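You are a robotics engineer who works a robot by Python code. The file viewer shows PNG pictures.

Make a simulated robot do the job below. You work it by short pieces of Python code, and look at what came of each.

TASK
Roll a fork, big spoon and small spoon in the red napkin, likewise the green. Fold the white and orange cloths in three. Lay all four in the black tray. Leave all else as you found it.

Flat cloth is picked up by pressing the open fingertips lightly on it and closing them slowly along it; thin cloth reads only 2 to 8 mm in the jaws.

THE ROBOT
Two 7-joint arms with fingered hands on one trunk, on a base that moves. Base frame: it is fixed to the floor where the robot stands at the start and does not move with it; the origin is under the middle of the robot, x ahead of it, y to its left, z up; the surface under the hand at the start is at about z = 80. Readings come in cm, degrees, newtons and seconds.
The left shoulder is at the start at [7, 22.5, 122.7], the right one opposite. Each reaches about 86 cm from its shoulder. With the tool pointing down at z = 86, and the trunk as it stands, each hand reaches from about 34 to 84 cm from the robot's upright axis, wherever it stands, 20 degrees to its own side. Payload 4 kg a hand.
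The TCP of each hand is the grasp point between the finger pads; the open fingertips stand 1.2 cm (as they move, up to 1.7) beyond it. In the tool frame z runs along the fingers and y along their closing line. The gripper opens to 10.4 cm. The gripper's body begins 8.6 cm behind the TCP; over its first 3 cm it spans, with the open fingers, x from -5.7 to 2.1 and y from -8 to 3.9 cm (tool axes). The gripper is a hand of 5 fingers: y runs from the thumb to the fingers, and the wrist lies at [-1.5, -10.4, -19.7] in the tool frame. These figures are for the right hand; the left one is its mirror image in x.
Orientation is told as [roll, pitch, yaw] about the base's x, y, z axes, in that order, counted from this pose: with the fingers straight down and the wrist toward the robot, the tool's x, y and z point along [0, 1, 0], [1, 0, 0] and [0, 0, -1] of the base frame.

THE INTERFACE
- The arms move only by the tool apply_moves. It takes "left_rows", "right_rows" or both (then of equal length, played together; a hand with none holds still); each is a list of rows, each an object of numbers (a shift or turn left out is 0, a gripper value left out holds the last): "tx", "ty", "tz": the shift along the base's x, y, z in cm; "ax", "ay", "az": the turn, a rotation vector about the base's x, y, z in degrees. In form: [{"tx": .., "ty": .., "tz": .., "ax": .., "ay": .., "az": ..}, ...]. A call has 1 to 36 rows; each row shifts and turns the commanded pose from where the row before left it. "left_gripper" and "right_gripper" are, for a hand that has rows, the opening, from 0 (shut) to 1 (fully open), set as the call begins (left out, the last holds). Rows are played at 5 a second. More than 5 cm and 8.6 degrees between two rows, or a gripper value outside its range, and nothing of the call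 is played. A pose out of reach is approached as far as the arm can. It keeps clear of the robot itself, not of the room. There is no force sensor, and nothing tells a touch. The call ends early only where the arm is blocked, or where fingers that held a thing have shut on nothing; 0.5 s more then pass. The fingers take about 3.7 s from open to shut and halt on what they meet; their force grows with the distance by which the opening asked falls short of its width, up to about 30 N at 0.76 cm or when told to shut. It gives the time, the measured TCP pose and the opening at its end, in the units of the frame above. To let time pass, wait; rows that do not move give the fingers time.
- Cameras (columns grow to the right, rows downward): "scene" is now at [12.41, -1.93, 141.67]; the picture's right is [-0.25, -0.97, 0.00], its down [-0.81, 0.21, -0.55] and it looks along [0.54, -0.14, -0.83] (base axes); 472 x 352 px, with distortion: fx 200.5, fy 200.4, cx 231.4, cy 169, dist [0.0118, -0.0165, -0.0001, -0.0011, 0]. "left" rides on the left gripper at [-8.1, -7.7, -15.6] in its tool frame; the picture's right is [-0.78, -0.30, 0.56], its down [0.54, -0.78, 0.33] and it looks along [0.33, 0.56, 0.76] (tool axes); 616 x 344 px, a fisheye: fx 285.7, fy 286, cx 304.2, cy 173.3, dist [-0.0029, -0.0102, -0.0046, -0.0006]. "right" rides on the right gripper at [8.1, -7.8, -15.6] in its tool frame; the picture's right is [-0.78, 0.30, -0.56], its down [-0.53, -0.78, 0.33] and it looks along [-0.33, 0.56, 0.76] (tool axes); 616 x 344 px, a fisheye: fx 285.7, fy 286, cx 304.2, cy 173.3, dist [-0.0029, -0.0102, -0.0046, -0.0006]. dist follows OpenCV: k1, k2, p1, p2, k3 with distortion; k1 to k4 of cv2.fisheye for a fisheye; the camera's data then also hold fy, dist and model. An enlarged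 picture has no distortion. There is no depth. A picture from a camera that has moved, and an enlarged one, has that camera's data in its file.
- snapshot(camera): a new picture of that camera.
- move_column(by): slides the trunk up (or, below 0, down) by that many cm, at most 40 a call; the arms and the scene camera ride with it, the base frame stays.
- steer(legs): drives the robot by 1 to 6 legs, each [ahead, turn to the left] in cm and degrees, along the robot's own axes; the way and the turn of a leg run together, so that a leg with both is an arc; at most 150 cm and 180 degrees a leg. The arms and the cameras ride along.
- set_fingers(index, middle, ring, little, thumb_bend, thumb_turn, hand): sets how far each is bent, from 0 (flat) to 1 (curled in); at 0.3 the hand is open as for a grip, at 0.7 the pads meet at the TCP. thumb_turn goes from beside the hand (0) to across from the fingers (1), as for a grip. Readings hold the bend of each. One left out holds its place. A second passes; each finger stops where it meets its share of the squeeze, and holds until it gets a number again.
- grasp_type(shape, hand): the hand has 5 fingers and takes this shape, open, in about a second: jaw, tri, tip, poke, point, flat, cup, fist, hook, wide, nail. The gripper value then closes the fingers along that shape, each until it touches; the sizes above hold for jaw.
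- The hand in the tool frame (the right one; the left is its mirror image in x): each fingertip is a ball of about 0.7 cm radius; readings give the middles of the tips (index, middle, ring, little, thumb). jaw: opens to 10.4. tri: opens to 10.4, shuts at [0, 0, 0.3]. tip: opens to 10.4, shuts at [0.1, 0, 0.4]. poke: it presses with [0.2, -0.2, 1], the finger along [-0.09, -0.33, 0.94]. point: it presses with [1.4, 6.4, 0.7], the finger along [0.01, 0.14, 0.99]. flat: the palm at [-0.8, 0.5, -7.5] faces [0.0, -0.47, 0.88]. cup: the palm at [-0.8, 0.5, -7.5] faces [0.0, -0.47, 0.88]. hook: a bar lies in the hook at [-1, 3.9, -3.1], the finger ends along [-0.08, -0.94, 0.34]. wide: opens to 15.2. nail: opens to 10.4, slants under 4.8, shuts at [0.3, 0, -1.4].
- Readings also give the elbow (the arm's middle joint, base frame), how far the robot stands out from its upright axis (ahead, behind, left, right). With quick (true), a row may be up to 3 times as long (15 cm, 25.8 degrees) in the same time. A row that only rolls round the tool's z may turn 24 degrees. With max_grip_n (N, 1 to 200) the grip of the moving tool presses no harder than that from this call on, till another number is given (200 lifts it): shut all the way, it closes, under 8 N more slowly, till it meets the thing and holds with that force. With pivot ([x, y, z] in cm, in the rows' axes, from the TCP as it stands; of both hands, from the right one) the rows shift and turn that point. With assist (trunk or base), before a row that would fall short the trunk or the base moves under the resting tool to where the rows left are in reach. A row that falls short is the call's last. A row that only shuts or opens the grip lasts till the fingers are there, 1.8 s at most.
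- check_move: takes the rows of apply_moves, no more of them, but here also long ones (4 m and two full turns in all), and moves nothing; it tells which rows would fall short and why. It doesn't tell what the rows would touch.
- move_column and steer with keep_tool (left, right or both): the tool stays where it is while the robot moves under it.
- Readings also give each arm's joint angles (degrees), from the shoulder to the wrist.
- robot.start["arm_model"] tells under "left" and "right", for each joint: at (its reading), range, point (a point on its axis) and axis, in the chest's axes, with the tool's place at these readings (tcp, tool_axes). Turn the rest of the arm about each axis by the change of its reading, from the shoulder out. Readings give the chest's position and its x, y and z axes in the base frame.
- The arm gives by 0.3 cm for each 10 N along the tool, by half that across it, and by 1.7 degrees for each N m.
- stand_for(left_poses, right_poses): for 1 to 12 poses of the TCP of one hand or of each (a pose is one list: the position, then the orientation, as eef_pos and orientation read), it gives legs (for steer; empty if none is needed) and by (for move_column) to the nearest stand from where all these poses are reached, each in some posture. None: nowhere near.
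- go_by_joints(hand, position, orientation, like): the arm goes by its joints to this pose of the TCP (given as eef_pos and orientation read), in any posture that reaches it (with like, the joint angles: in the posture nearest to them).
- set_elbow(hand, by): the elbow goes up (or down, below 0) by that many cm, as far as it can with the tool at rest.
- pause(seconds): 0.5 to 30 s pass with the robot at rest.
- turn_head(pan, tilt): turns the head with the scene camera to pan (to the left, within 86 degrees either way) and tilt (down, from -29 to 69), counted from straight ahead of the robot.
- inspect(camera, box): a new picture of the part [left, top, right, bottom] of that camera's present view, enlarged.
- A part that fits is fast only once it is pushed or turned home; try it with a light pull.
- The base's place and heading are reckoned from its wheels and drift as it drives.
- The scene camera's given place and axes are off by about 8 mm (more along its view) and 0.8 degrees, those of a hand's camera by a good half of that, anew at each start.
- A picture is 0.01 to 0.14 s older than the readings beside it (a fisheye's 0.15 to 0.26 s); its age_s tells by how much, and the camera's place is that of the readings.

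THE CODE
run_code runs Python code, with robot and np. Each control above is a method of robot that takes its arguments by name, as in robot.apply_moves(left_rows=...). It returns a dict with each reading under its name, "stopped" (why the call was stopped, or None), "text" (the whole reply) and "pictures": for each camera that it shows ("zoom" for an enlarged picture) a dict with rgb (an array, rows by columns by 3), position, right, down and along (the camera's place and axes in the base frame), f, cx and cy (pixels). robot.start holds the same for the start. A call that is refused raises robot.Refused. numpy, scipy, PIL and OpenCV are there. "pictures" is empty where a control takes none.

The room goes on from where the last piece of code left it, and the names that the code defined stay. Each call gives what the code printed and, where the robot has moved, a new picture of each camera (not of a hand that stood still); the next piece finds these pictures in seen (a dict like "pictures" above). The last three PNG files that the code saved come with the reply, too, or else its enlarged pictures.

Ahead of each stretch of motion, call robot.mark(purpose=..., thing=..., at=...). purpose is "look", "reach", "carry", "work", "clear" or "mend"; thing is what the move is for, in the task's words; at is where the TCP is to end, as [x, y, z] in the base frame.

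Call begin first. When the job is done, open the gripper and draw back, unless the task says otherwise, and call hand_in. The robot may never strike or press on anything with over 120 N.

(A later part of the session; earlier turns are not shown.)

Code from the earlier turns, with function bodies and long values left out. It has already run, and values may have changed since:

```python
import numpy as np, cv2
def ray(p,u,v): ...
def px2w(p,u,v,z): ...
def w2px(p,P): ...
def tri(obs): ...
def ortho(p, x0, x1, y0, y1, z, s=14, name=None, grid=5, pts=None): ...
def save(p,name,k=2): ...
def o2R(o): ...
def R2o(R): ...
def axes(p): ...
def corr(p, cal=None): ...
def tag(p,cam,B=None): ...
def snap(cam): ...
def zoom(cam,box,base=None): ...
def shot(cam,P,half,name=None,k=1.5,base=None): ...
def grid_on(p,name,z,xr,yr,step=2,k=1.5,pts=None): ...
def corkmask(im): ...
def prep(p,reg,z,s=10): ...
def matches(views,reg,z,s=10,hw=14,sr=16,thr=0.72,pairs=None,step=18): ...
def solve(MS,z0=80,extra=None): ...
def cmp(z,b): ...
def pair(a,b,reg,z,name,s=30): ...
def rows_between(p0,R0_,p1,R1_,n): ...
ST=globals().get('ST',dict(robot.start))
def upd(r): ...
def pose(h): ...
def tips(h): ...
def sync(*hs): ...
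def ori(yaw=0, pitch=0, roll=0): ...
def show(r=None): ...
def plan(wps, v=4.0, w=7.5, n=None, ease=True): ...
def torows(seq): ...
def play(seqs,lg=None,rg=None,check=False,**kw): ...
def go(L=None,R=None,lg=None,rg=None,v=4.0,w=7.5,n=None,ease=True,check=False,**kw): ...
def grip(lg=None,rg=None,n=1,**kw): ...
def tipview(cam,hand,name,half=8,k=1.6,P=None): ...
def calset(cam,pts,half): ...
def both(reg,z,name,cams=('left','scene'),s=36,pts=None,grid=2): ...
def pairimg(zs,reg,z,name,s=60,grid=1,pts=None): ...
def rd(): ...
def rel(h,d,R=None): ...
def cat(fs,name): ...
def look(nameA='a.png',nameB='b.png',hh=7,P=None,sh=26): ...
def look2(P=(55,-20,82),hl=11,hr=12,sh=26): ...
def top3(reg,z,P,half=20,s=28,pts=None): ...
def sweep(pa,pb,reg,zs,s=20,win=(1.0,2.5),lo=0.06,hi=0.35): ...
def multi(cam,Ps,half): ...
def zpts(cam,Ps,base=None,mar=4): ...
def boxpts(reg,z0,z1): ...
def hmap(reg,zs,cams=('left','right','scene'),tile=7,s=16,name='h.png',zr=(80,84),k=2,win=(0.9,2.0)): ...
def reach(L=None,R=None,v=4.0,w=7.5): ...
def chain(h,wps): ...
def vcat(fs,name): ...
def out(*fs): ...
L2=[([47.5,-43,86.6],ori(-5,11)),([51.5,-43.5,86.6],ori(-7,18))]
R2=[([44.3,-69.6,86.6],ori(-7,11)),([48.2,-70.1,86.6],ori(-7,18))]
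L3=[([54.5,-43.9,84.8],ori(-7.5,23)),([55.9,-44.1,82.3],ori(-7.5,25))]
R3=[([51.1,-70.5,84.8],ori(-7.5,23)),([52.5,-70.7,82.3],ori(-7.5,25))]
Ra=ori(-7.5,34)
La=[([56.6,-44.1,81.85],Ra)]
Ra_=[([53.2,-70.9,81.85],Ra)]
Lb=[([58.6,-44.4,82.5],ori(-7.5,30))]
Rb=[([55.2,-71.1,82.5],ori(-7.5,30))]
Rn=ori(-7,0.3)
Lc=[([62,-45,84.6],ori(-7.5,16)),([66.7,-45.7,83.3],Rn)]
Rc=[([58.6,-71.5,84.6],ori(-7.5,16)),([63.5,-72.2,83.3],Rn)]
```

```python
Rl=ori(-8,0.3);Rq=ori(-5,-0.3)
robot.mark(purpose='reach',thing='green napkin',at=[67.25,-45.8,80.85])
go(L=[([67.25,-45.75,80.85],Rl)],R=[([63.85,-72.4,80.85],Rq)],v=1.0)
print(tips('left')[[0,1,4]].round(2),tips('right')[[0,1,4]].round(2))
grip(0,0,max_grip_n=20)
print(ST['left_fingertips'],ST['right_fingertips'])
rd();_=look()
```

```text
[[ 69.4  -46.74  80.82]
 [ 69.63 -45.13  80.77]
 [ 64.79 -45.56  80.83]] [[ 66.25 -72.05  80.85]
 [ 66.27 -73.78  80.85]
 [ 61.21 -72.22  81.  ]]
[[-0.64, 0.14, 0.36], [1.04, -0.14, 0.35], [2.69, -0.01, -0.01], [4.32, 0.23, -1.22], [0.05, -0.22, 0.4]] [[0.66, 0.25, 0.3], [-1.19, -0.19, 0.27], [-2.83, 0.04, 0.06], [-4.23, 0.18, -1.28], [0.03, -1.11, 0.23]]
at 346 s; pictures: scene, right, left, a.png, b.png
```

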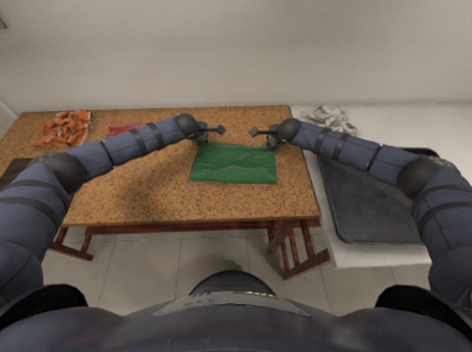

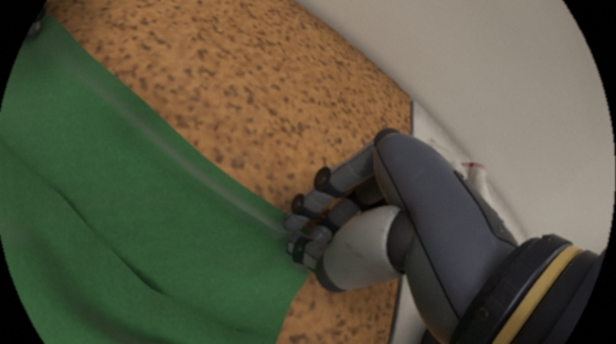

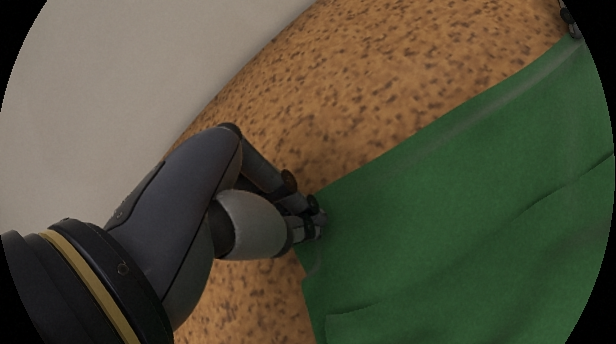

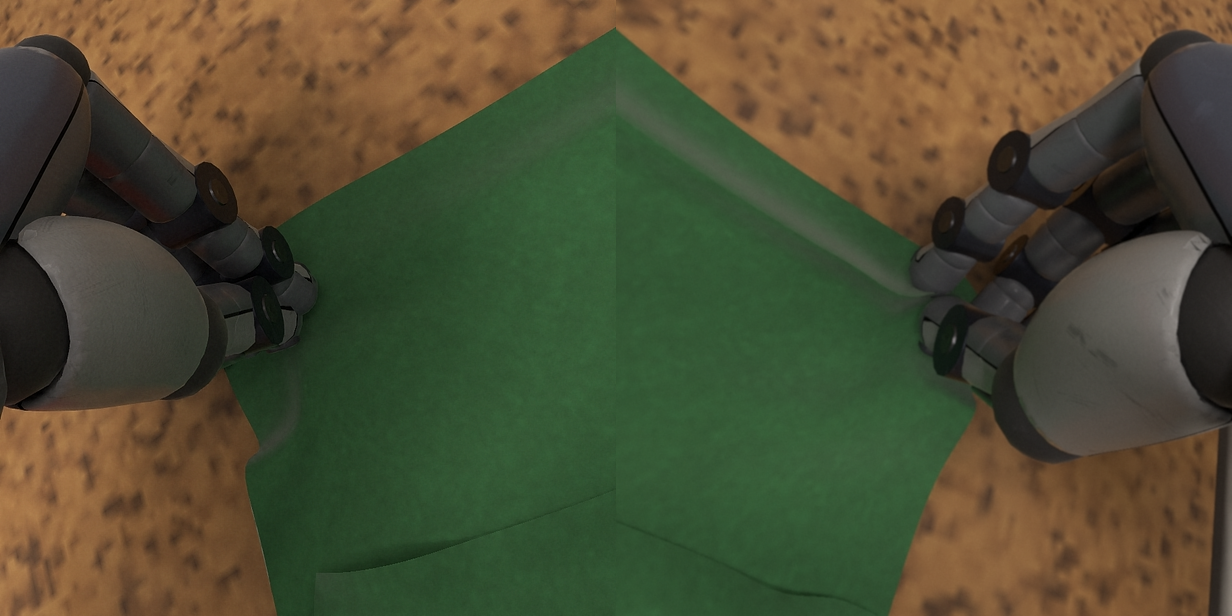

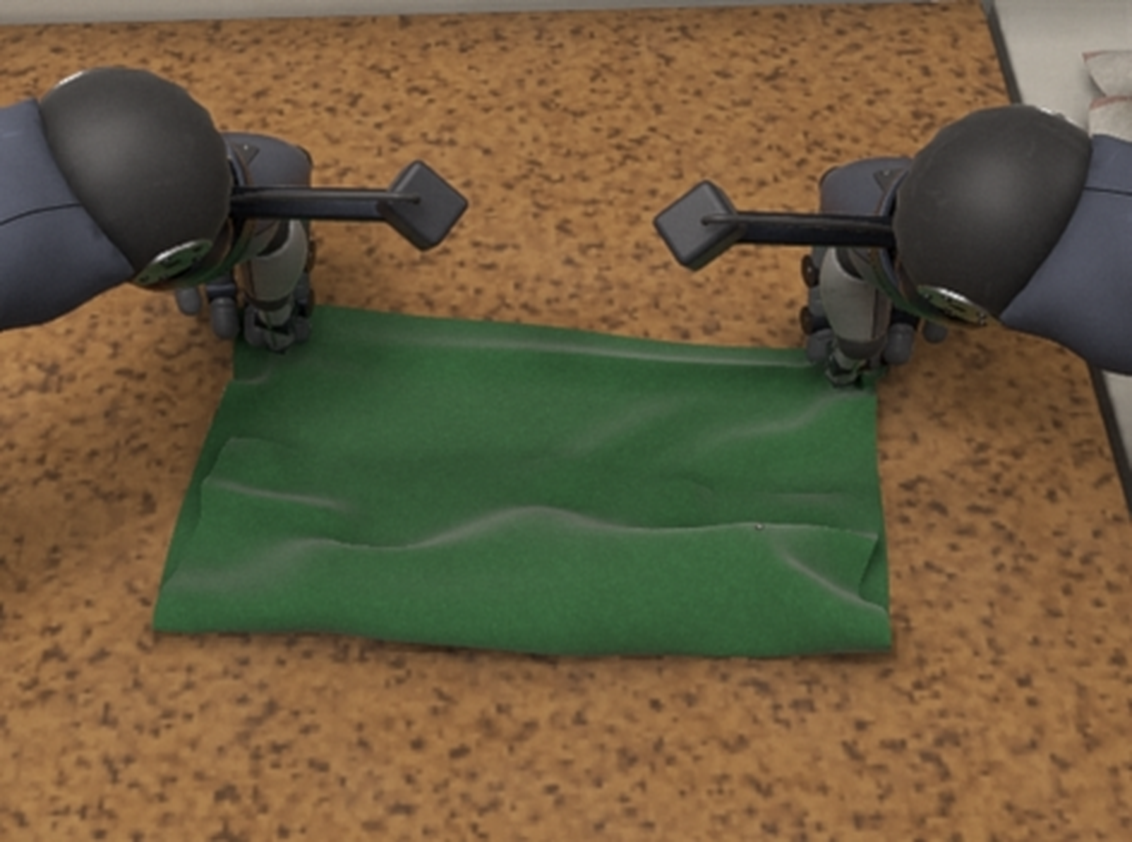

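```python
robot.mark(purpose='work',thing='green napkin',at=[66.8,-45.7,83.5])
go(L=[([66.6,-45.7,83.4],Rl)],R=[([63.2,-72.3,83.4],Rq)],v=1.3)
rd();_=look()
zl=zpts('left',boxpts((60,73,-52,-41),80,81))
ortho(zl,59,73,-52,-40,80.3,s=40,name='l.png',grid=1,pts=tips('left'))
```

```text
at 352 s; pictures: scene, right, left, a.png, b.png, l.png
```

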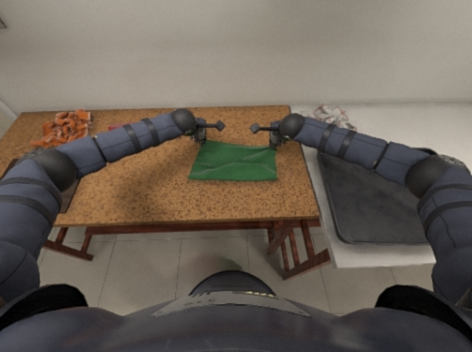

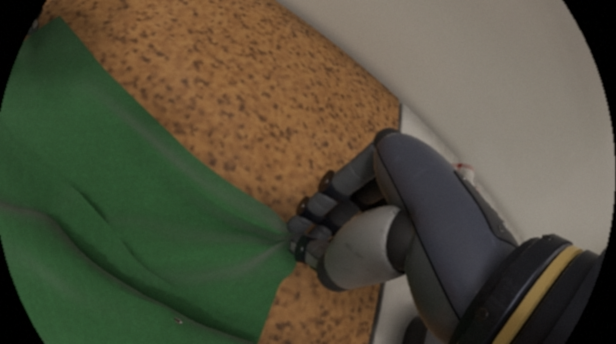

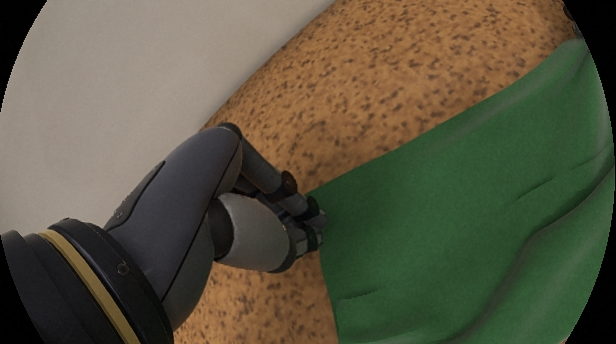

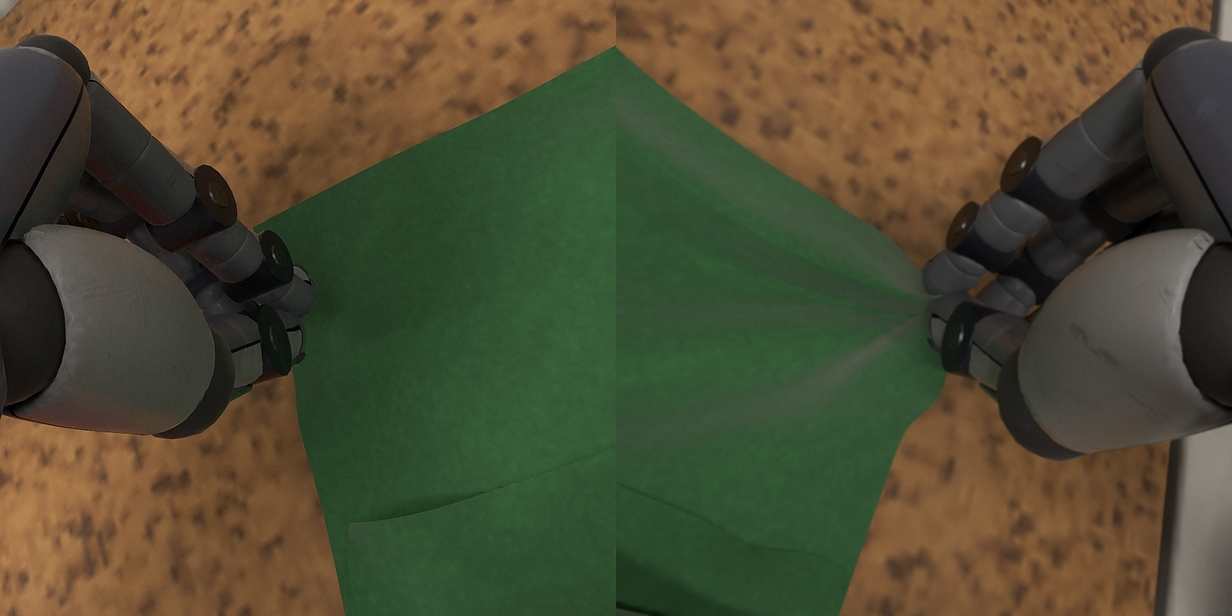

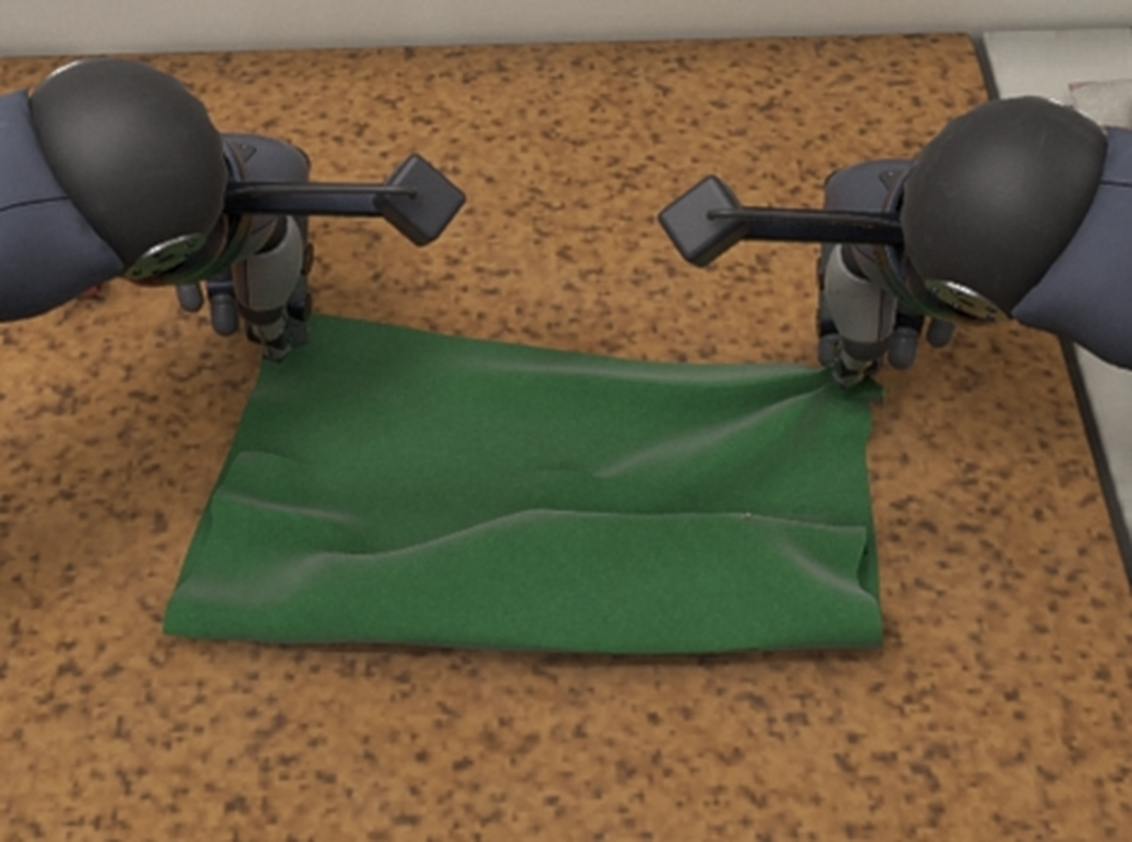

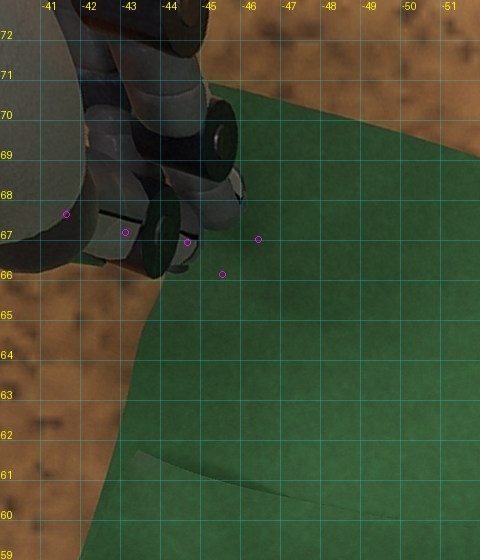

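```python
Rl=ori(-10,-0.4)
robot.mark(purpose='mend',thing='green napkin',at=[67.5,-46.9,80.75])
go(L=[([67.4,-46.8,82.8],Rl),([67.5,-46.9,80.75],Rl)],lg=0.33,n=7)
print(ST['left_eef_pos'],ST['left_orientation'],tips('left')[[0,1,4]].round(2))
grip(lg=0,max_grip_n=20)
print(ST['left_fingertips'])
rd();_=look()
```

```text
[67.48, -46.95, 81.19] [0.0, -0.5, -9.9] [[ 69.78 -47.95  80.8 ]
 [ 70.01 -46.3   80.78]
 [ 64.94 -46.56  80.9 ]]
[[-0.53, 1.1, 0.2], [1.17, 1.25, 0.09], [2.72, 1.45, 0.02], [4.36, 1.58, -1.24], [-0.19, -0.23, -0.15]]
at 361 s; pictures: scene, left, a.png, b.png
```

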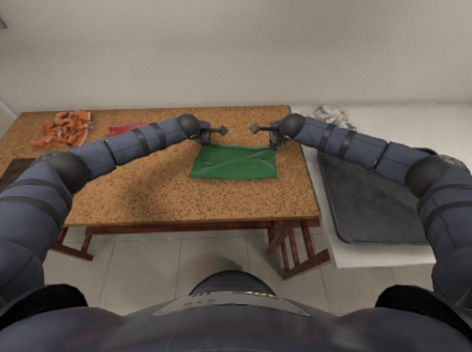

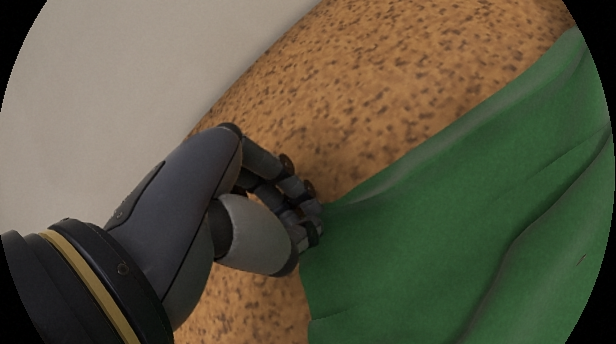

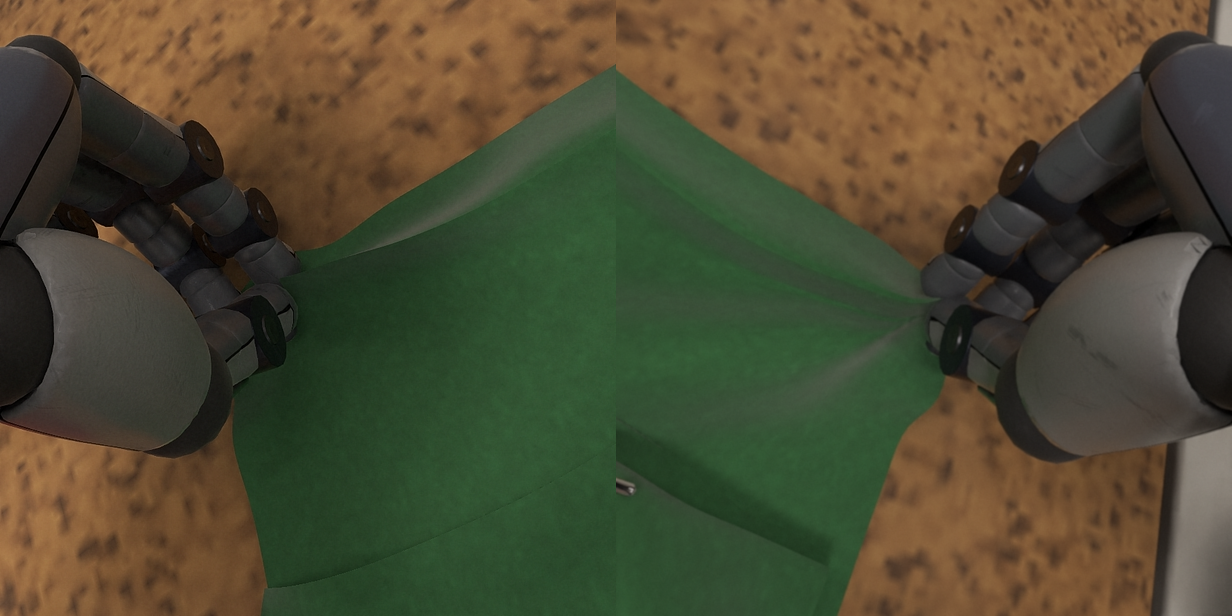

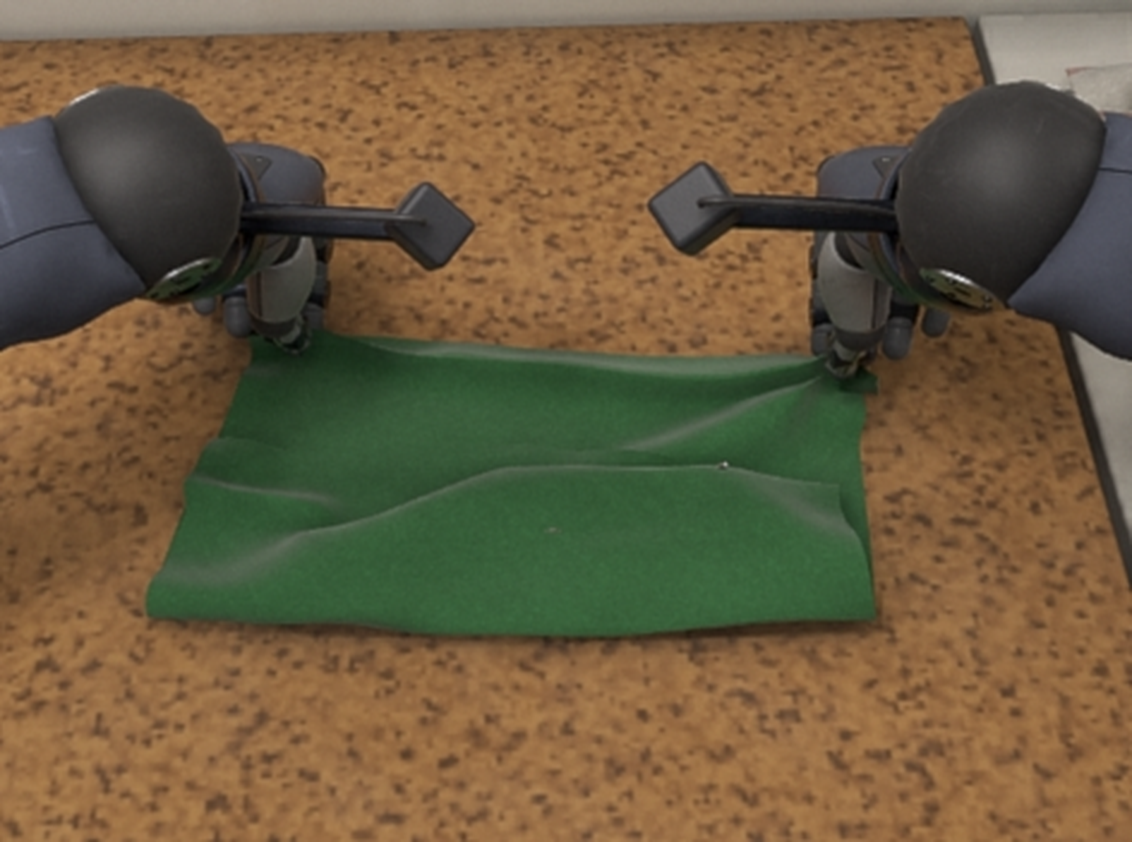

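```python
L2=[([65,-46.5,85.2],ori(-8,-8)),([58.5,-45.6,89],ori(-7,-22)),([51.5,-44.7,87.8],ori(-7,-36)),([47.8,-44.3,84.2],ori(-7,-45))]
R2=[([61.5,-72.3,85.6],ori(-6,-8)),([55.2,-71.7,89],ori(-7,-22)),([48.2,-70.9,87.8],ori(-7,-36)),([44.5,-70.5,84.2],ori(-7,-45))]
robot.mark(purpose='work',thing='green napkin',at=[47.8,-44.3,84.2])
go(L=L2,R=R2,v=2.3)
rd();show()
zg=shot('scene',[54,-57,81],20);ortho(zg,38,66,-78,-36,81,s=26,name='d.png',grid=2)
_=look(P=[52,-57,82]);out('a.png','b.png','d.png')
```

```text
left [47.67, -44.39, 84.26] [0.1, -44.9, -7.2] w 0.32 err [-0.13 -0.09  0.06] elbow [25.5, -10.8, 100.8] q [32.2, 42.6, -95.1, 117.1, -54.1, -80.8, 104.3]
right [44.44, -70.55, 84.21] [0.1, -44.9, -7.0] w 0.0 err [-0.06 -0.05  0.01] elbow [18.4, -98.3, 101.3] q [31.5, 44.9, -96.7, 119.0, -54.5, -87.3, 106.4]
t 364.7 base [1.8, -52.46, -4.0] chest z 122.56
at 365 s; pictures: scene, right, left, o0.png, o1.png, o2.png
```

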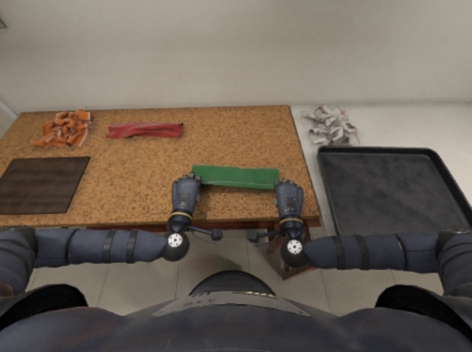

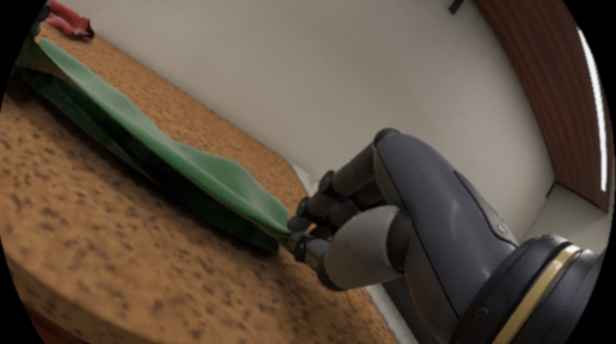

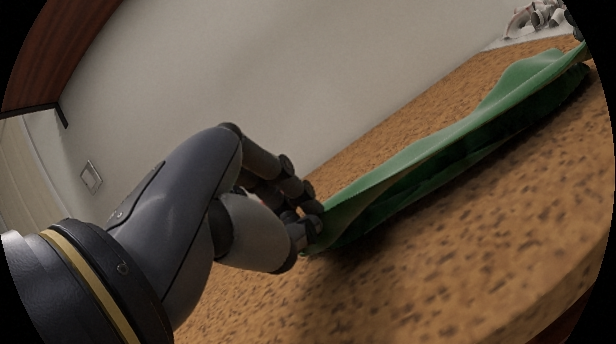

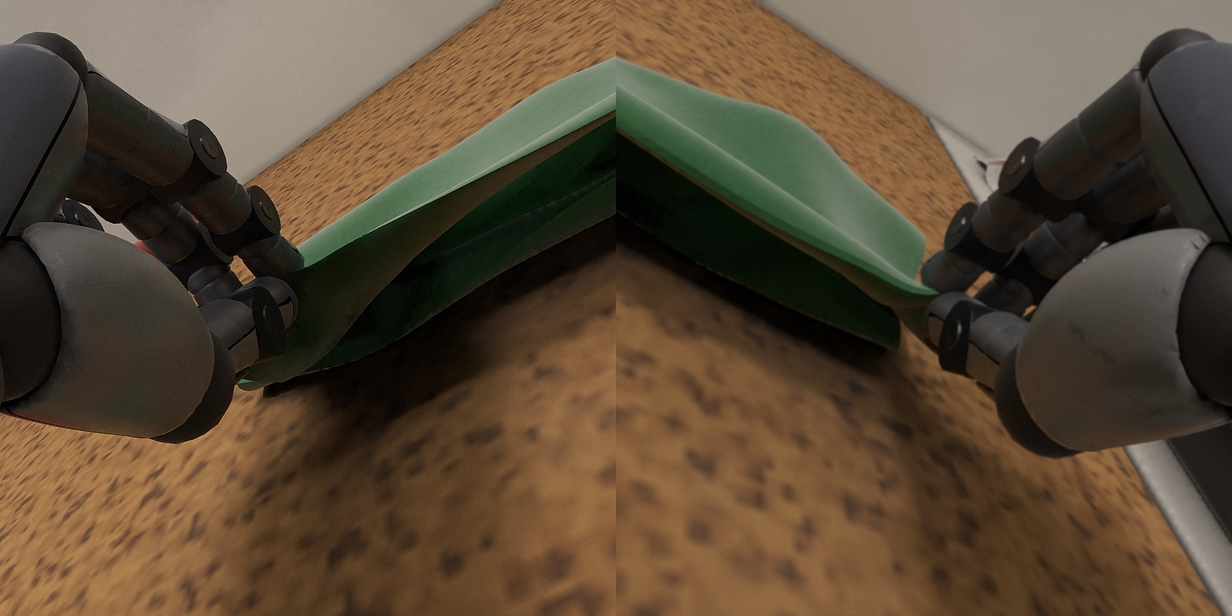

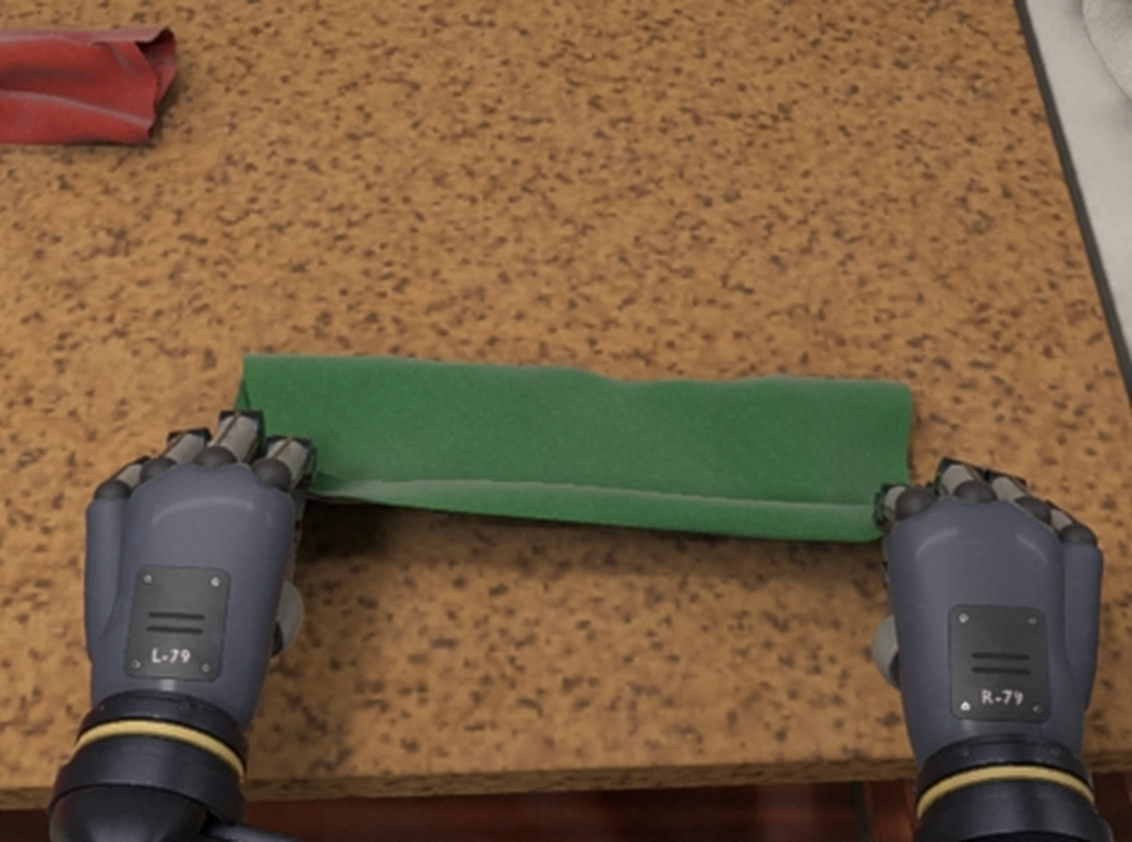

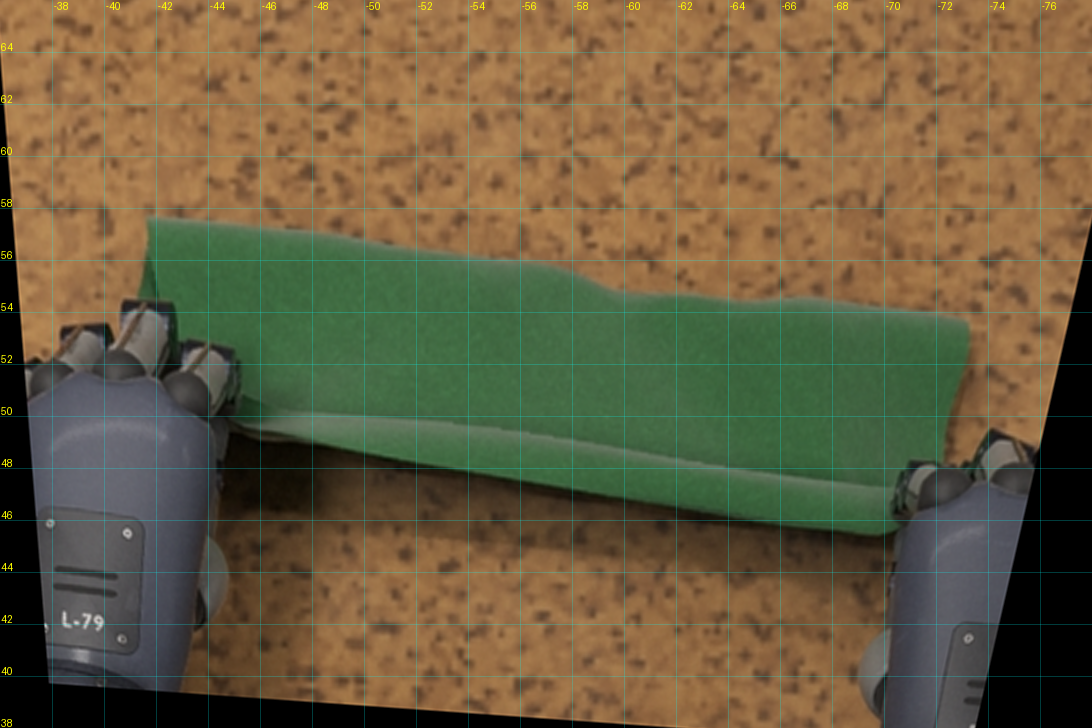

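```python
sl=snap('left');sr=snap('right')
zl=zpts('left',boxpts((47,56,-66,-48),80,85),sl);zr=zpts('right',boxpts((45,54,-68,-52),80,85),sr)
save(zl,'l.png',1.3);save(zr,'r.png',1.3);cat(['l.png','r.png'],'a.png')
ortho(sl,42,58,-74,-42,80.5,s=26,name='l.png',grid=2);ortho(sr,42,58,-74,-42,80.5,s=26,name='r.png',grid=2);vcat(['l.png','r.png'],'b.png')
print(sl['position'],sr['position']);out('a.png','b.png')
```

```text
[ 29.69400391 -50.30712719  90.16697425] [ 29.1399256  -60.0857587   90.29038522]
at 365 s; pictures: b.png, o0.png, o1.png
```

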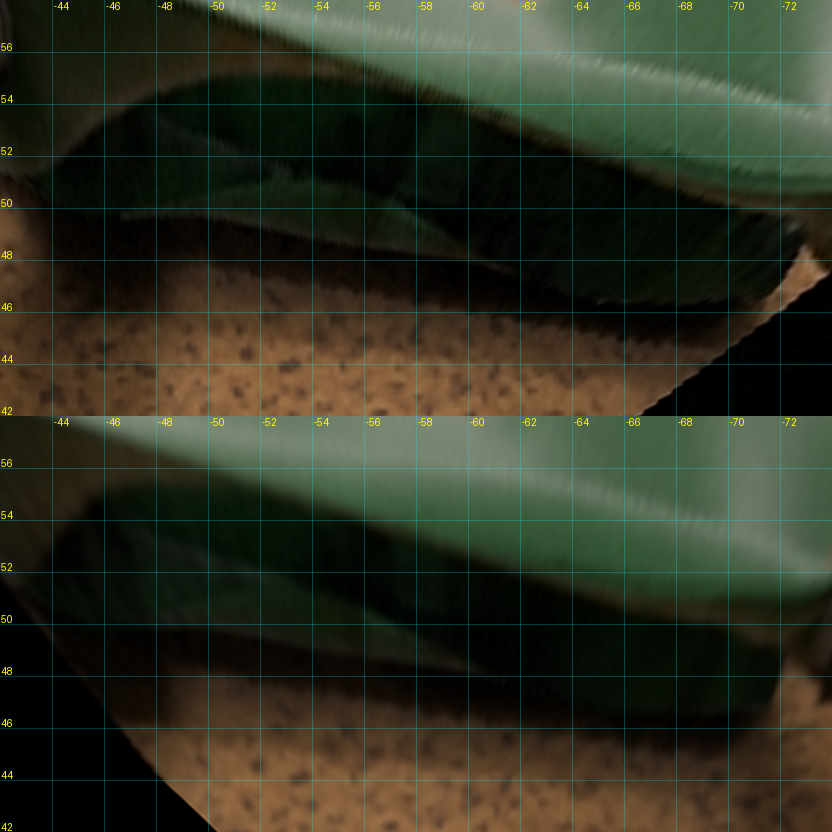

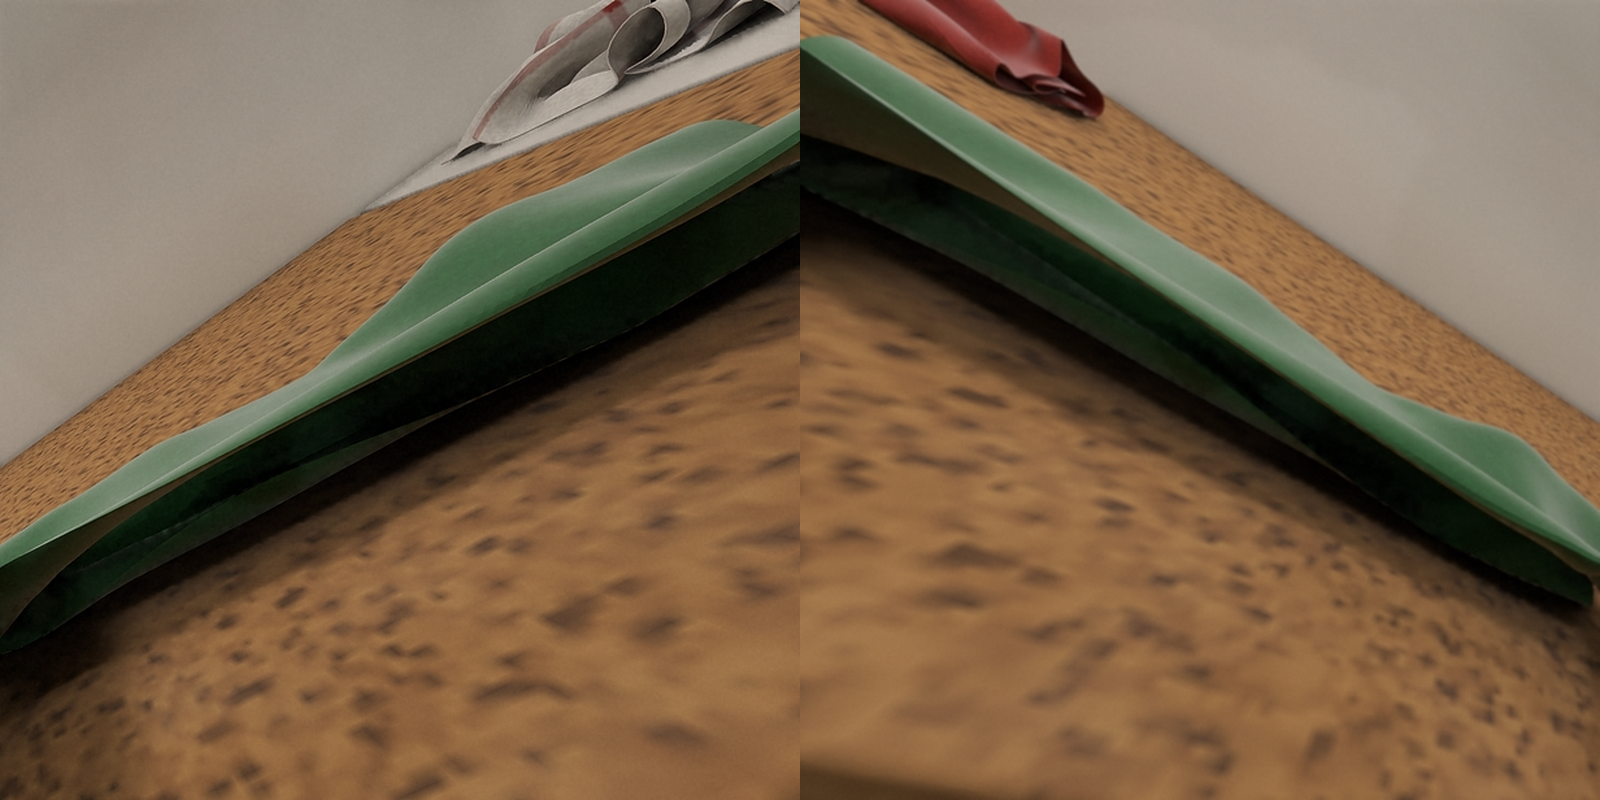

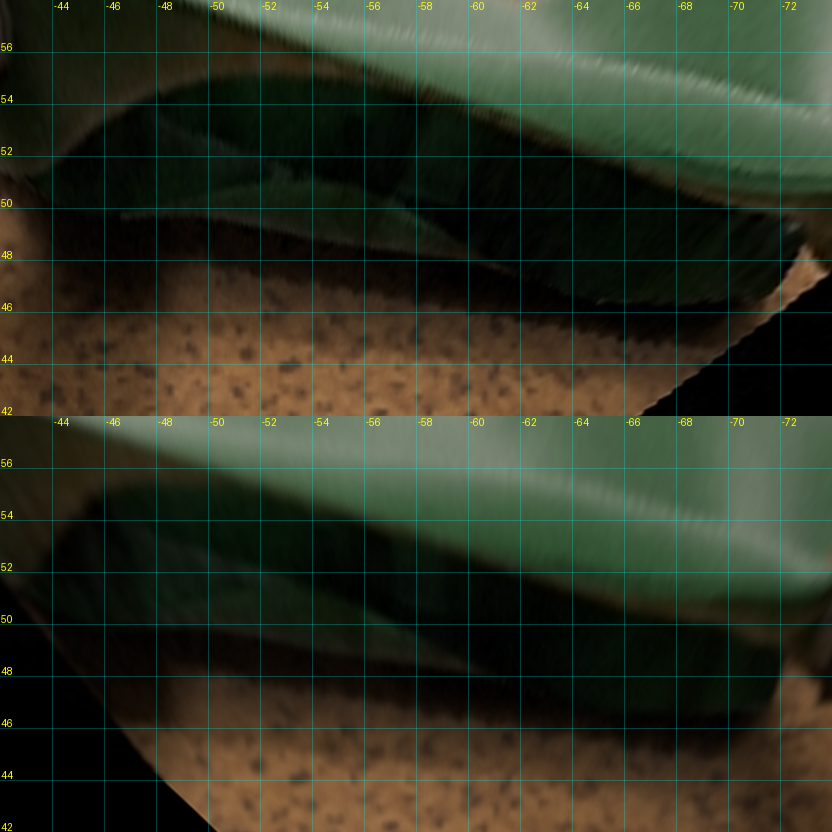

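```python
L3=[([45.9,-44.1,83.4],ori(-7,-48)),([45.3,-44.0,82.4],ori(-7,-50))];R3=[([42.5,-70.3,83.4],ori(-7,-48)),([41.9,-70.2,82.4],ori(-7,-50))]
if reach(L3,R3,0.9):
    robot.mark(purpose='work',thing='green napkin',at=[45.3,-44.0,82.4])
    go(L=L3,R=R3,v=0.9)
    rd();show()
    zg=shot('scene',[50,-57,81],20);ortho(zg,36,62,-78,-36,81,s=26,name='d.png',grid=2)
    _=look(P=[50,-57,82]);out('a.png','b.png','d.png')
```

```text
5 rows ok
left [45.19, -44.11, 82.41] [0.0, -50.0, -7.2] w 0.31 err [-0.11 -0.11  0.01] elbow [23.8, -11.3, 99.2] q [27.6, 41.3, -97.6, 112.6, -65.0, -83.9, 109.4]
right [41.9, -70.26, 82.37] [0.1, -50.1, -7.0] w 0.0 err [ 0.   -0.06 -0.03] elbow [17.3, -97.3, 99.7] q [27.8, 42.9, -100.5, 114.1, -64.4, -91.7, 110.9]
t 366.3 base [1.8, -52.46, -4.0] chest z 122.47
at 366 s; pictures: scene, right, left, o0.png, o1.png, o2.png
```

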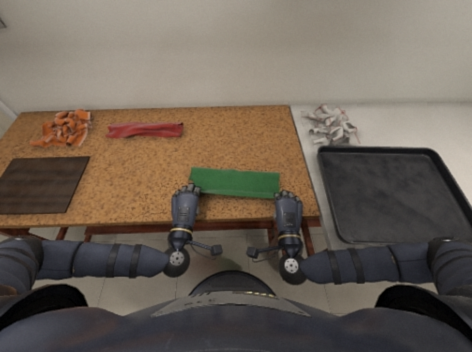

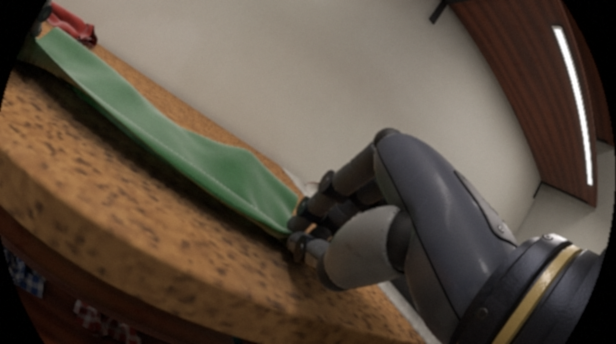

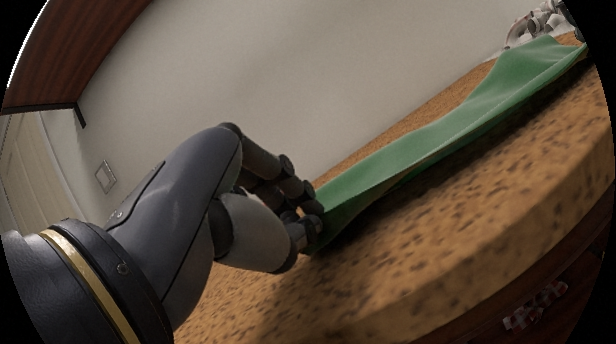

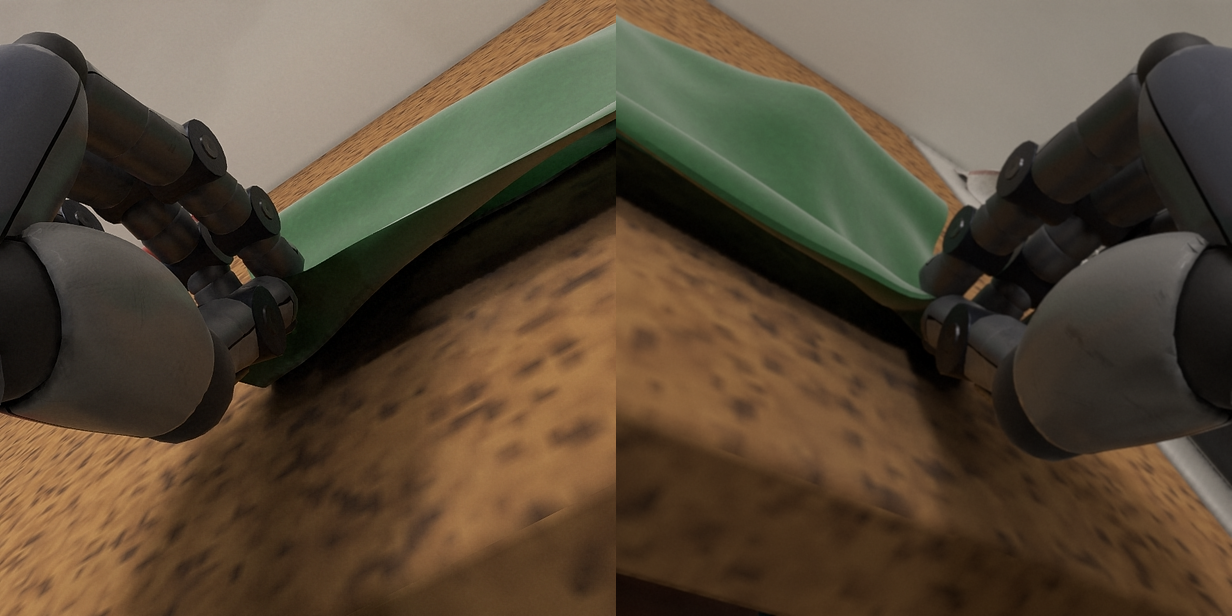

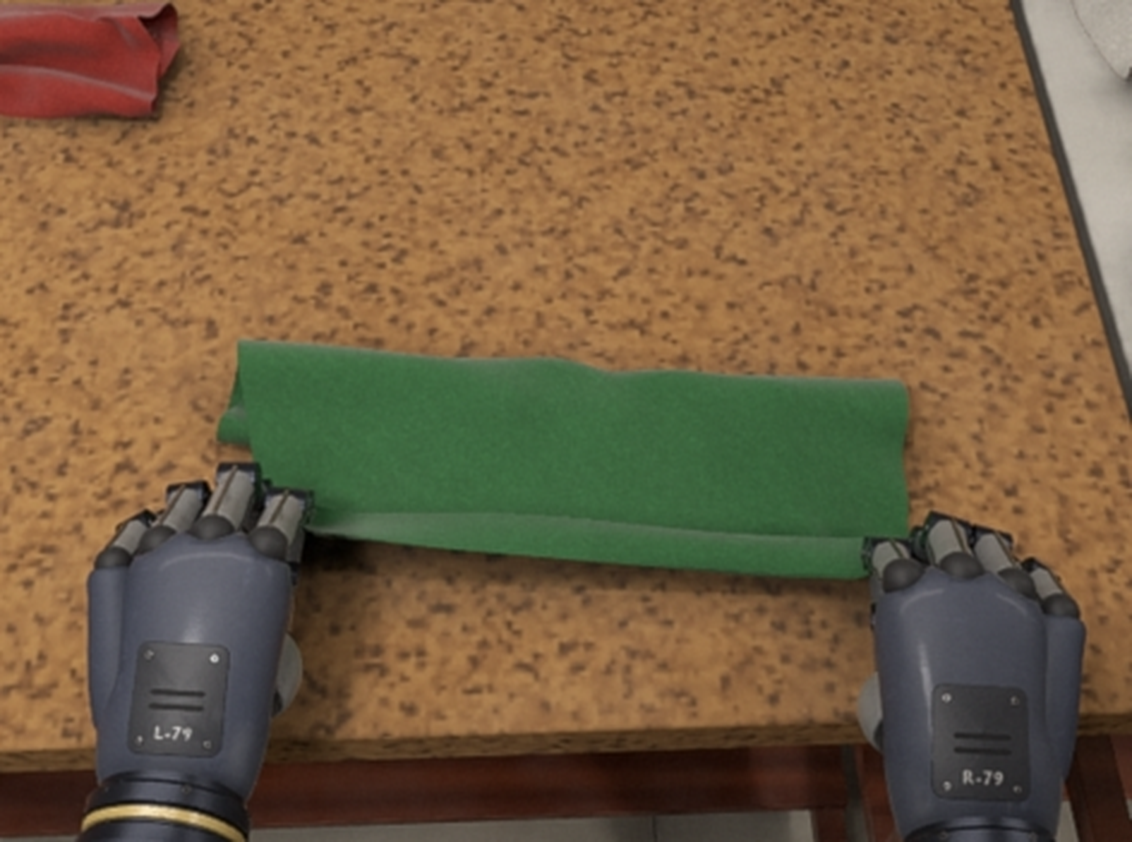

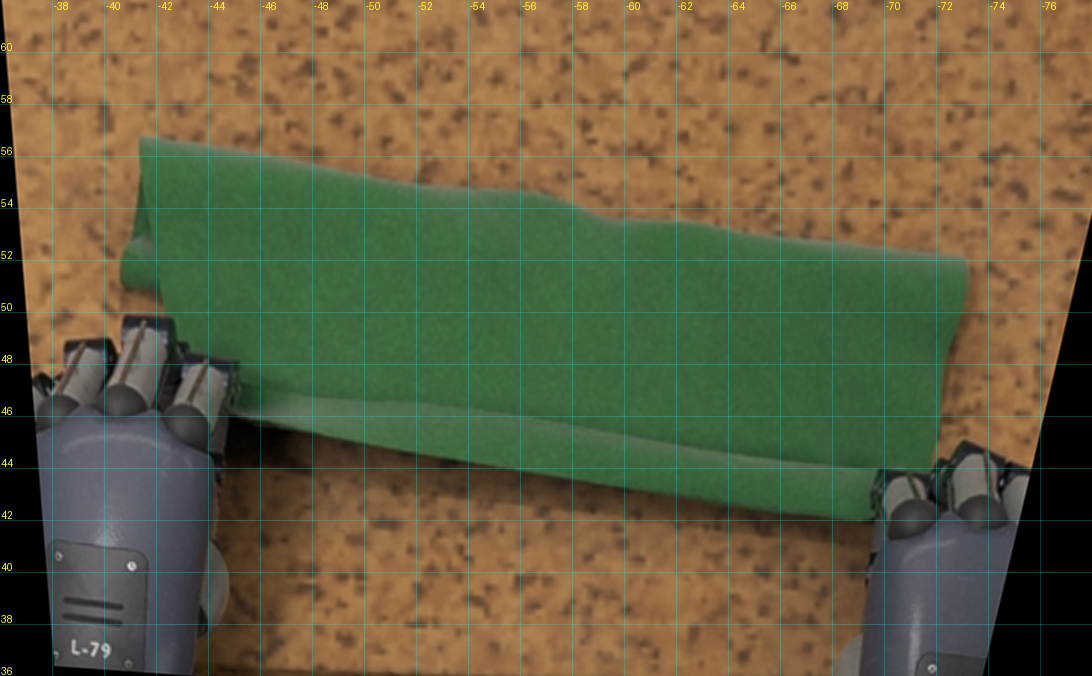

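```python
Lb=[([43.4,-43.8,83.0],ori(-7,-47))];Rb=[([40.0,-70.0,83.0],ori(-7,-47))]
Rp=ori(-8,-7)
Lc=[([44.0,-43.3,86.2],ori(-7,-35)),([49,-42.9,87.3],ori(-8,-17)),([51.8,-43.0,85.6],Rp)];Rc=[([40.4,-70.0,86.2],ori(-7,-35)),([45,-70,87.3],ori(-8,-17)),([47.4,-70.2,85.6],Rp)]
if reach(Lb+Lc,Rb+Rc,2.5):
    robot.mark(purpose='clear',thing='green napkin',at=[43.4,-43.8,83.0])
    go(L=Lb,R=Rb,lg=0.16,rg=0.16,n=5,ease=False)
    robot.mark(purpose='reach',thing='green napkin',at=[51.8,-43.0,85.6])
    go(L=Lc,R=Rc,lg=0.33,rg=0.33,v=2.5)
    rd();show()
    zg=shot('scene',[50,-57,81],20);ortho(zg,36,62,-78,-36,81,s=26,name='d.png',grid=2,pts=list(tips('left'))+list(tips('right')))
    H,Cq=hmap((40,58,-74,-40),np.arange(79.8,86,0.1),zr=(80,85),name='h.png')
    _=look(P=[50,-57,82]);out('a.png','h.png','d.png')
```

```text
8 rows ok
left [51.8, -43.09, 85.66] [-0.2, -7.0, -8.0] w 3.38 err [ 0.   -0.09  0.06] elbow [31.2, -10.0, 107.1] q [50.4, 45.5, -81.4, 120.1, 13.5, -73.2, 77.8]
right [47.37, -70.24, 85.66] [0.1, -7.1, -8.0] w 3.37 err [-0.03 -0.04  0.06] elbow [23.5, -99.0, 105.8] q [46.2, 45.6, -79.7, 124.5, 9.3, -82.3, 83.9]
t 369.5 base [1.8, -52.46, -4.0] chest z 122.47
at 369 s; pictures: scene, right, left, o0.png, o1.png, o2.png
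```

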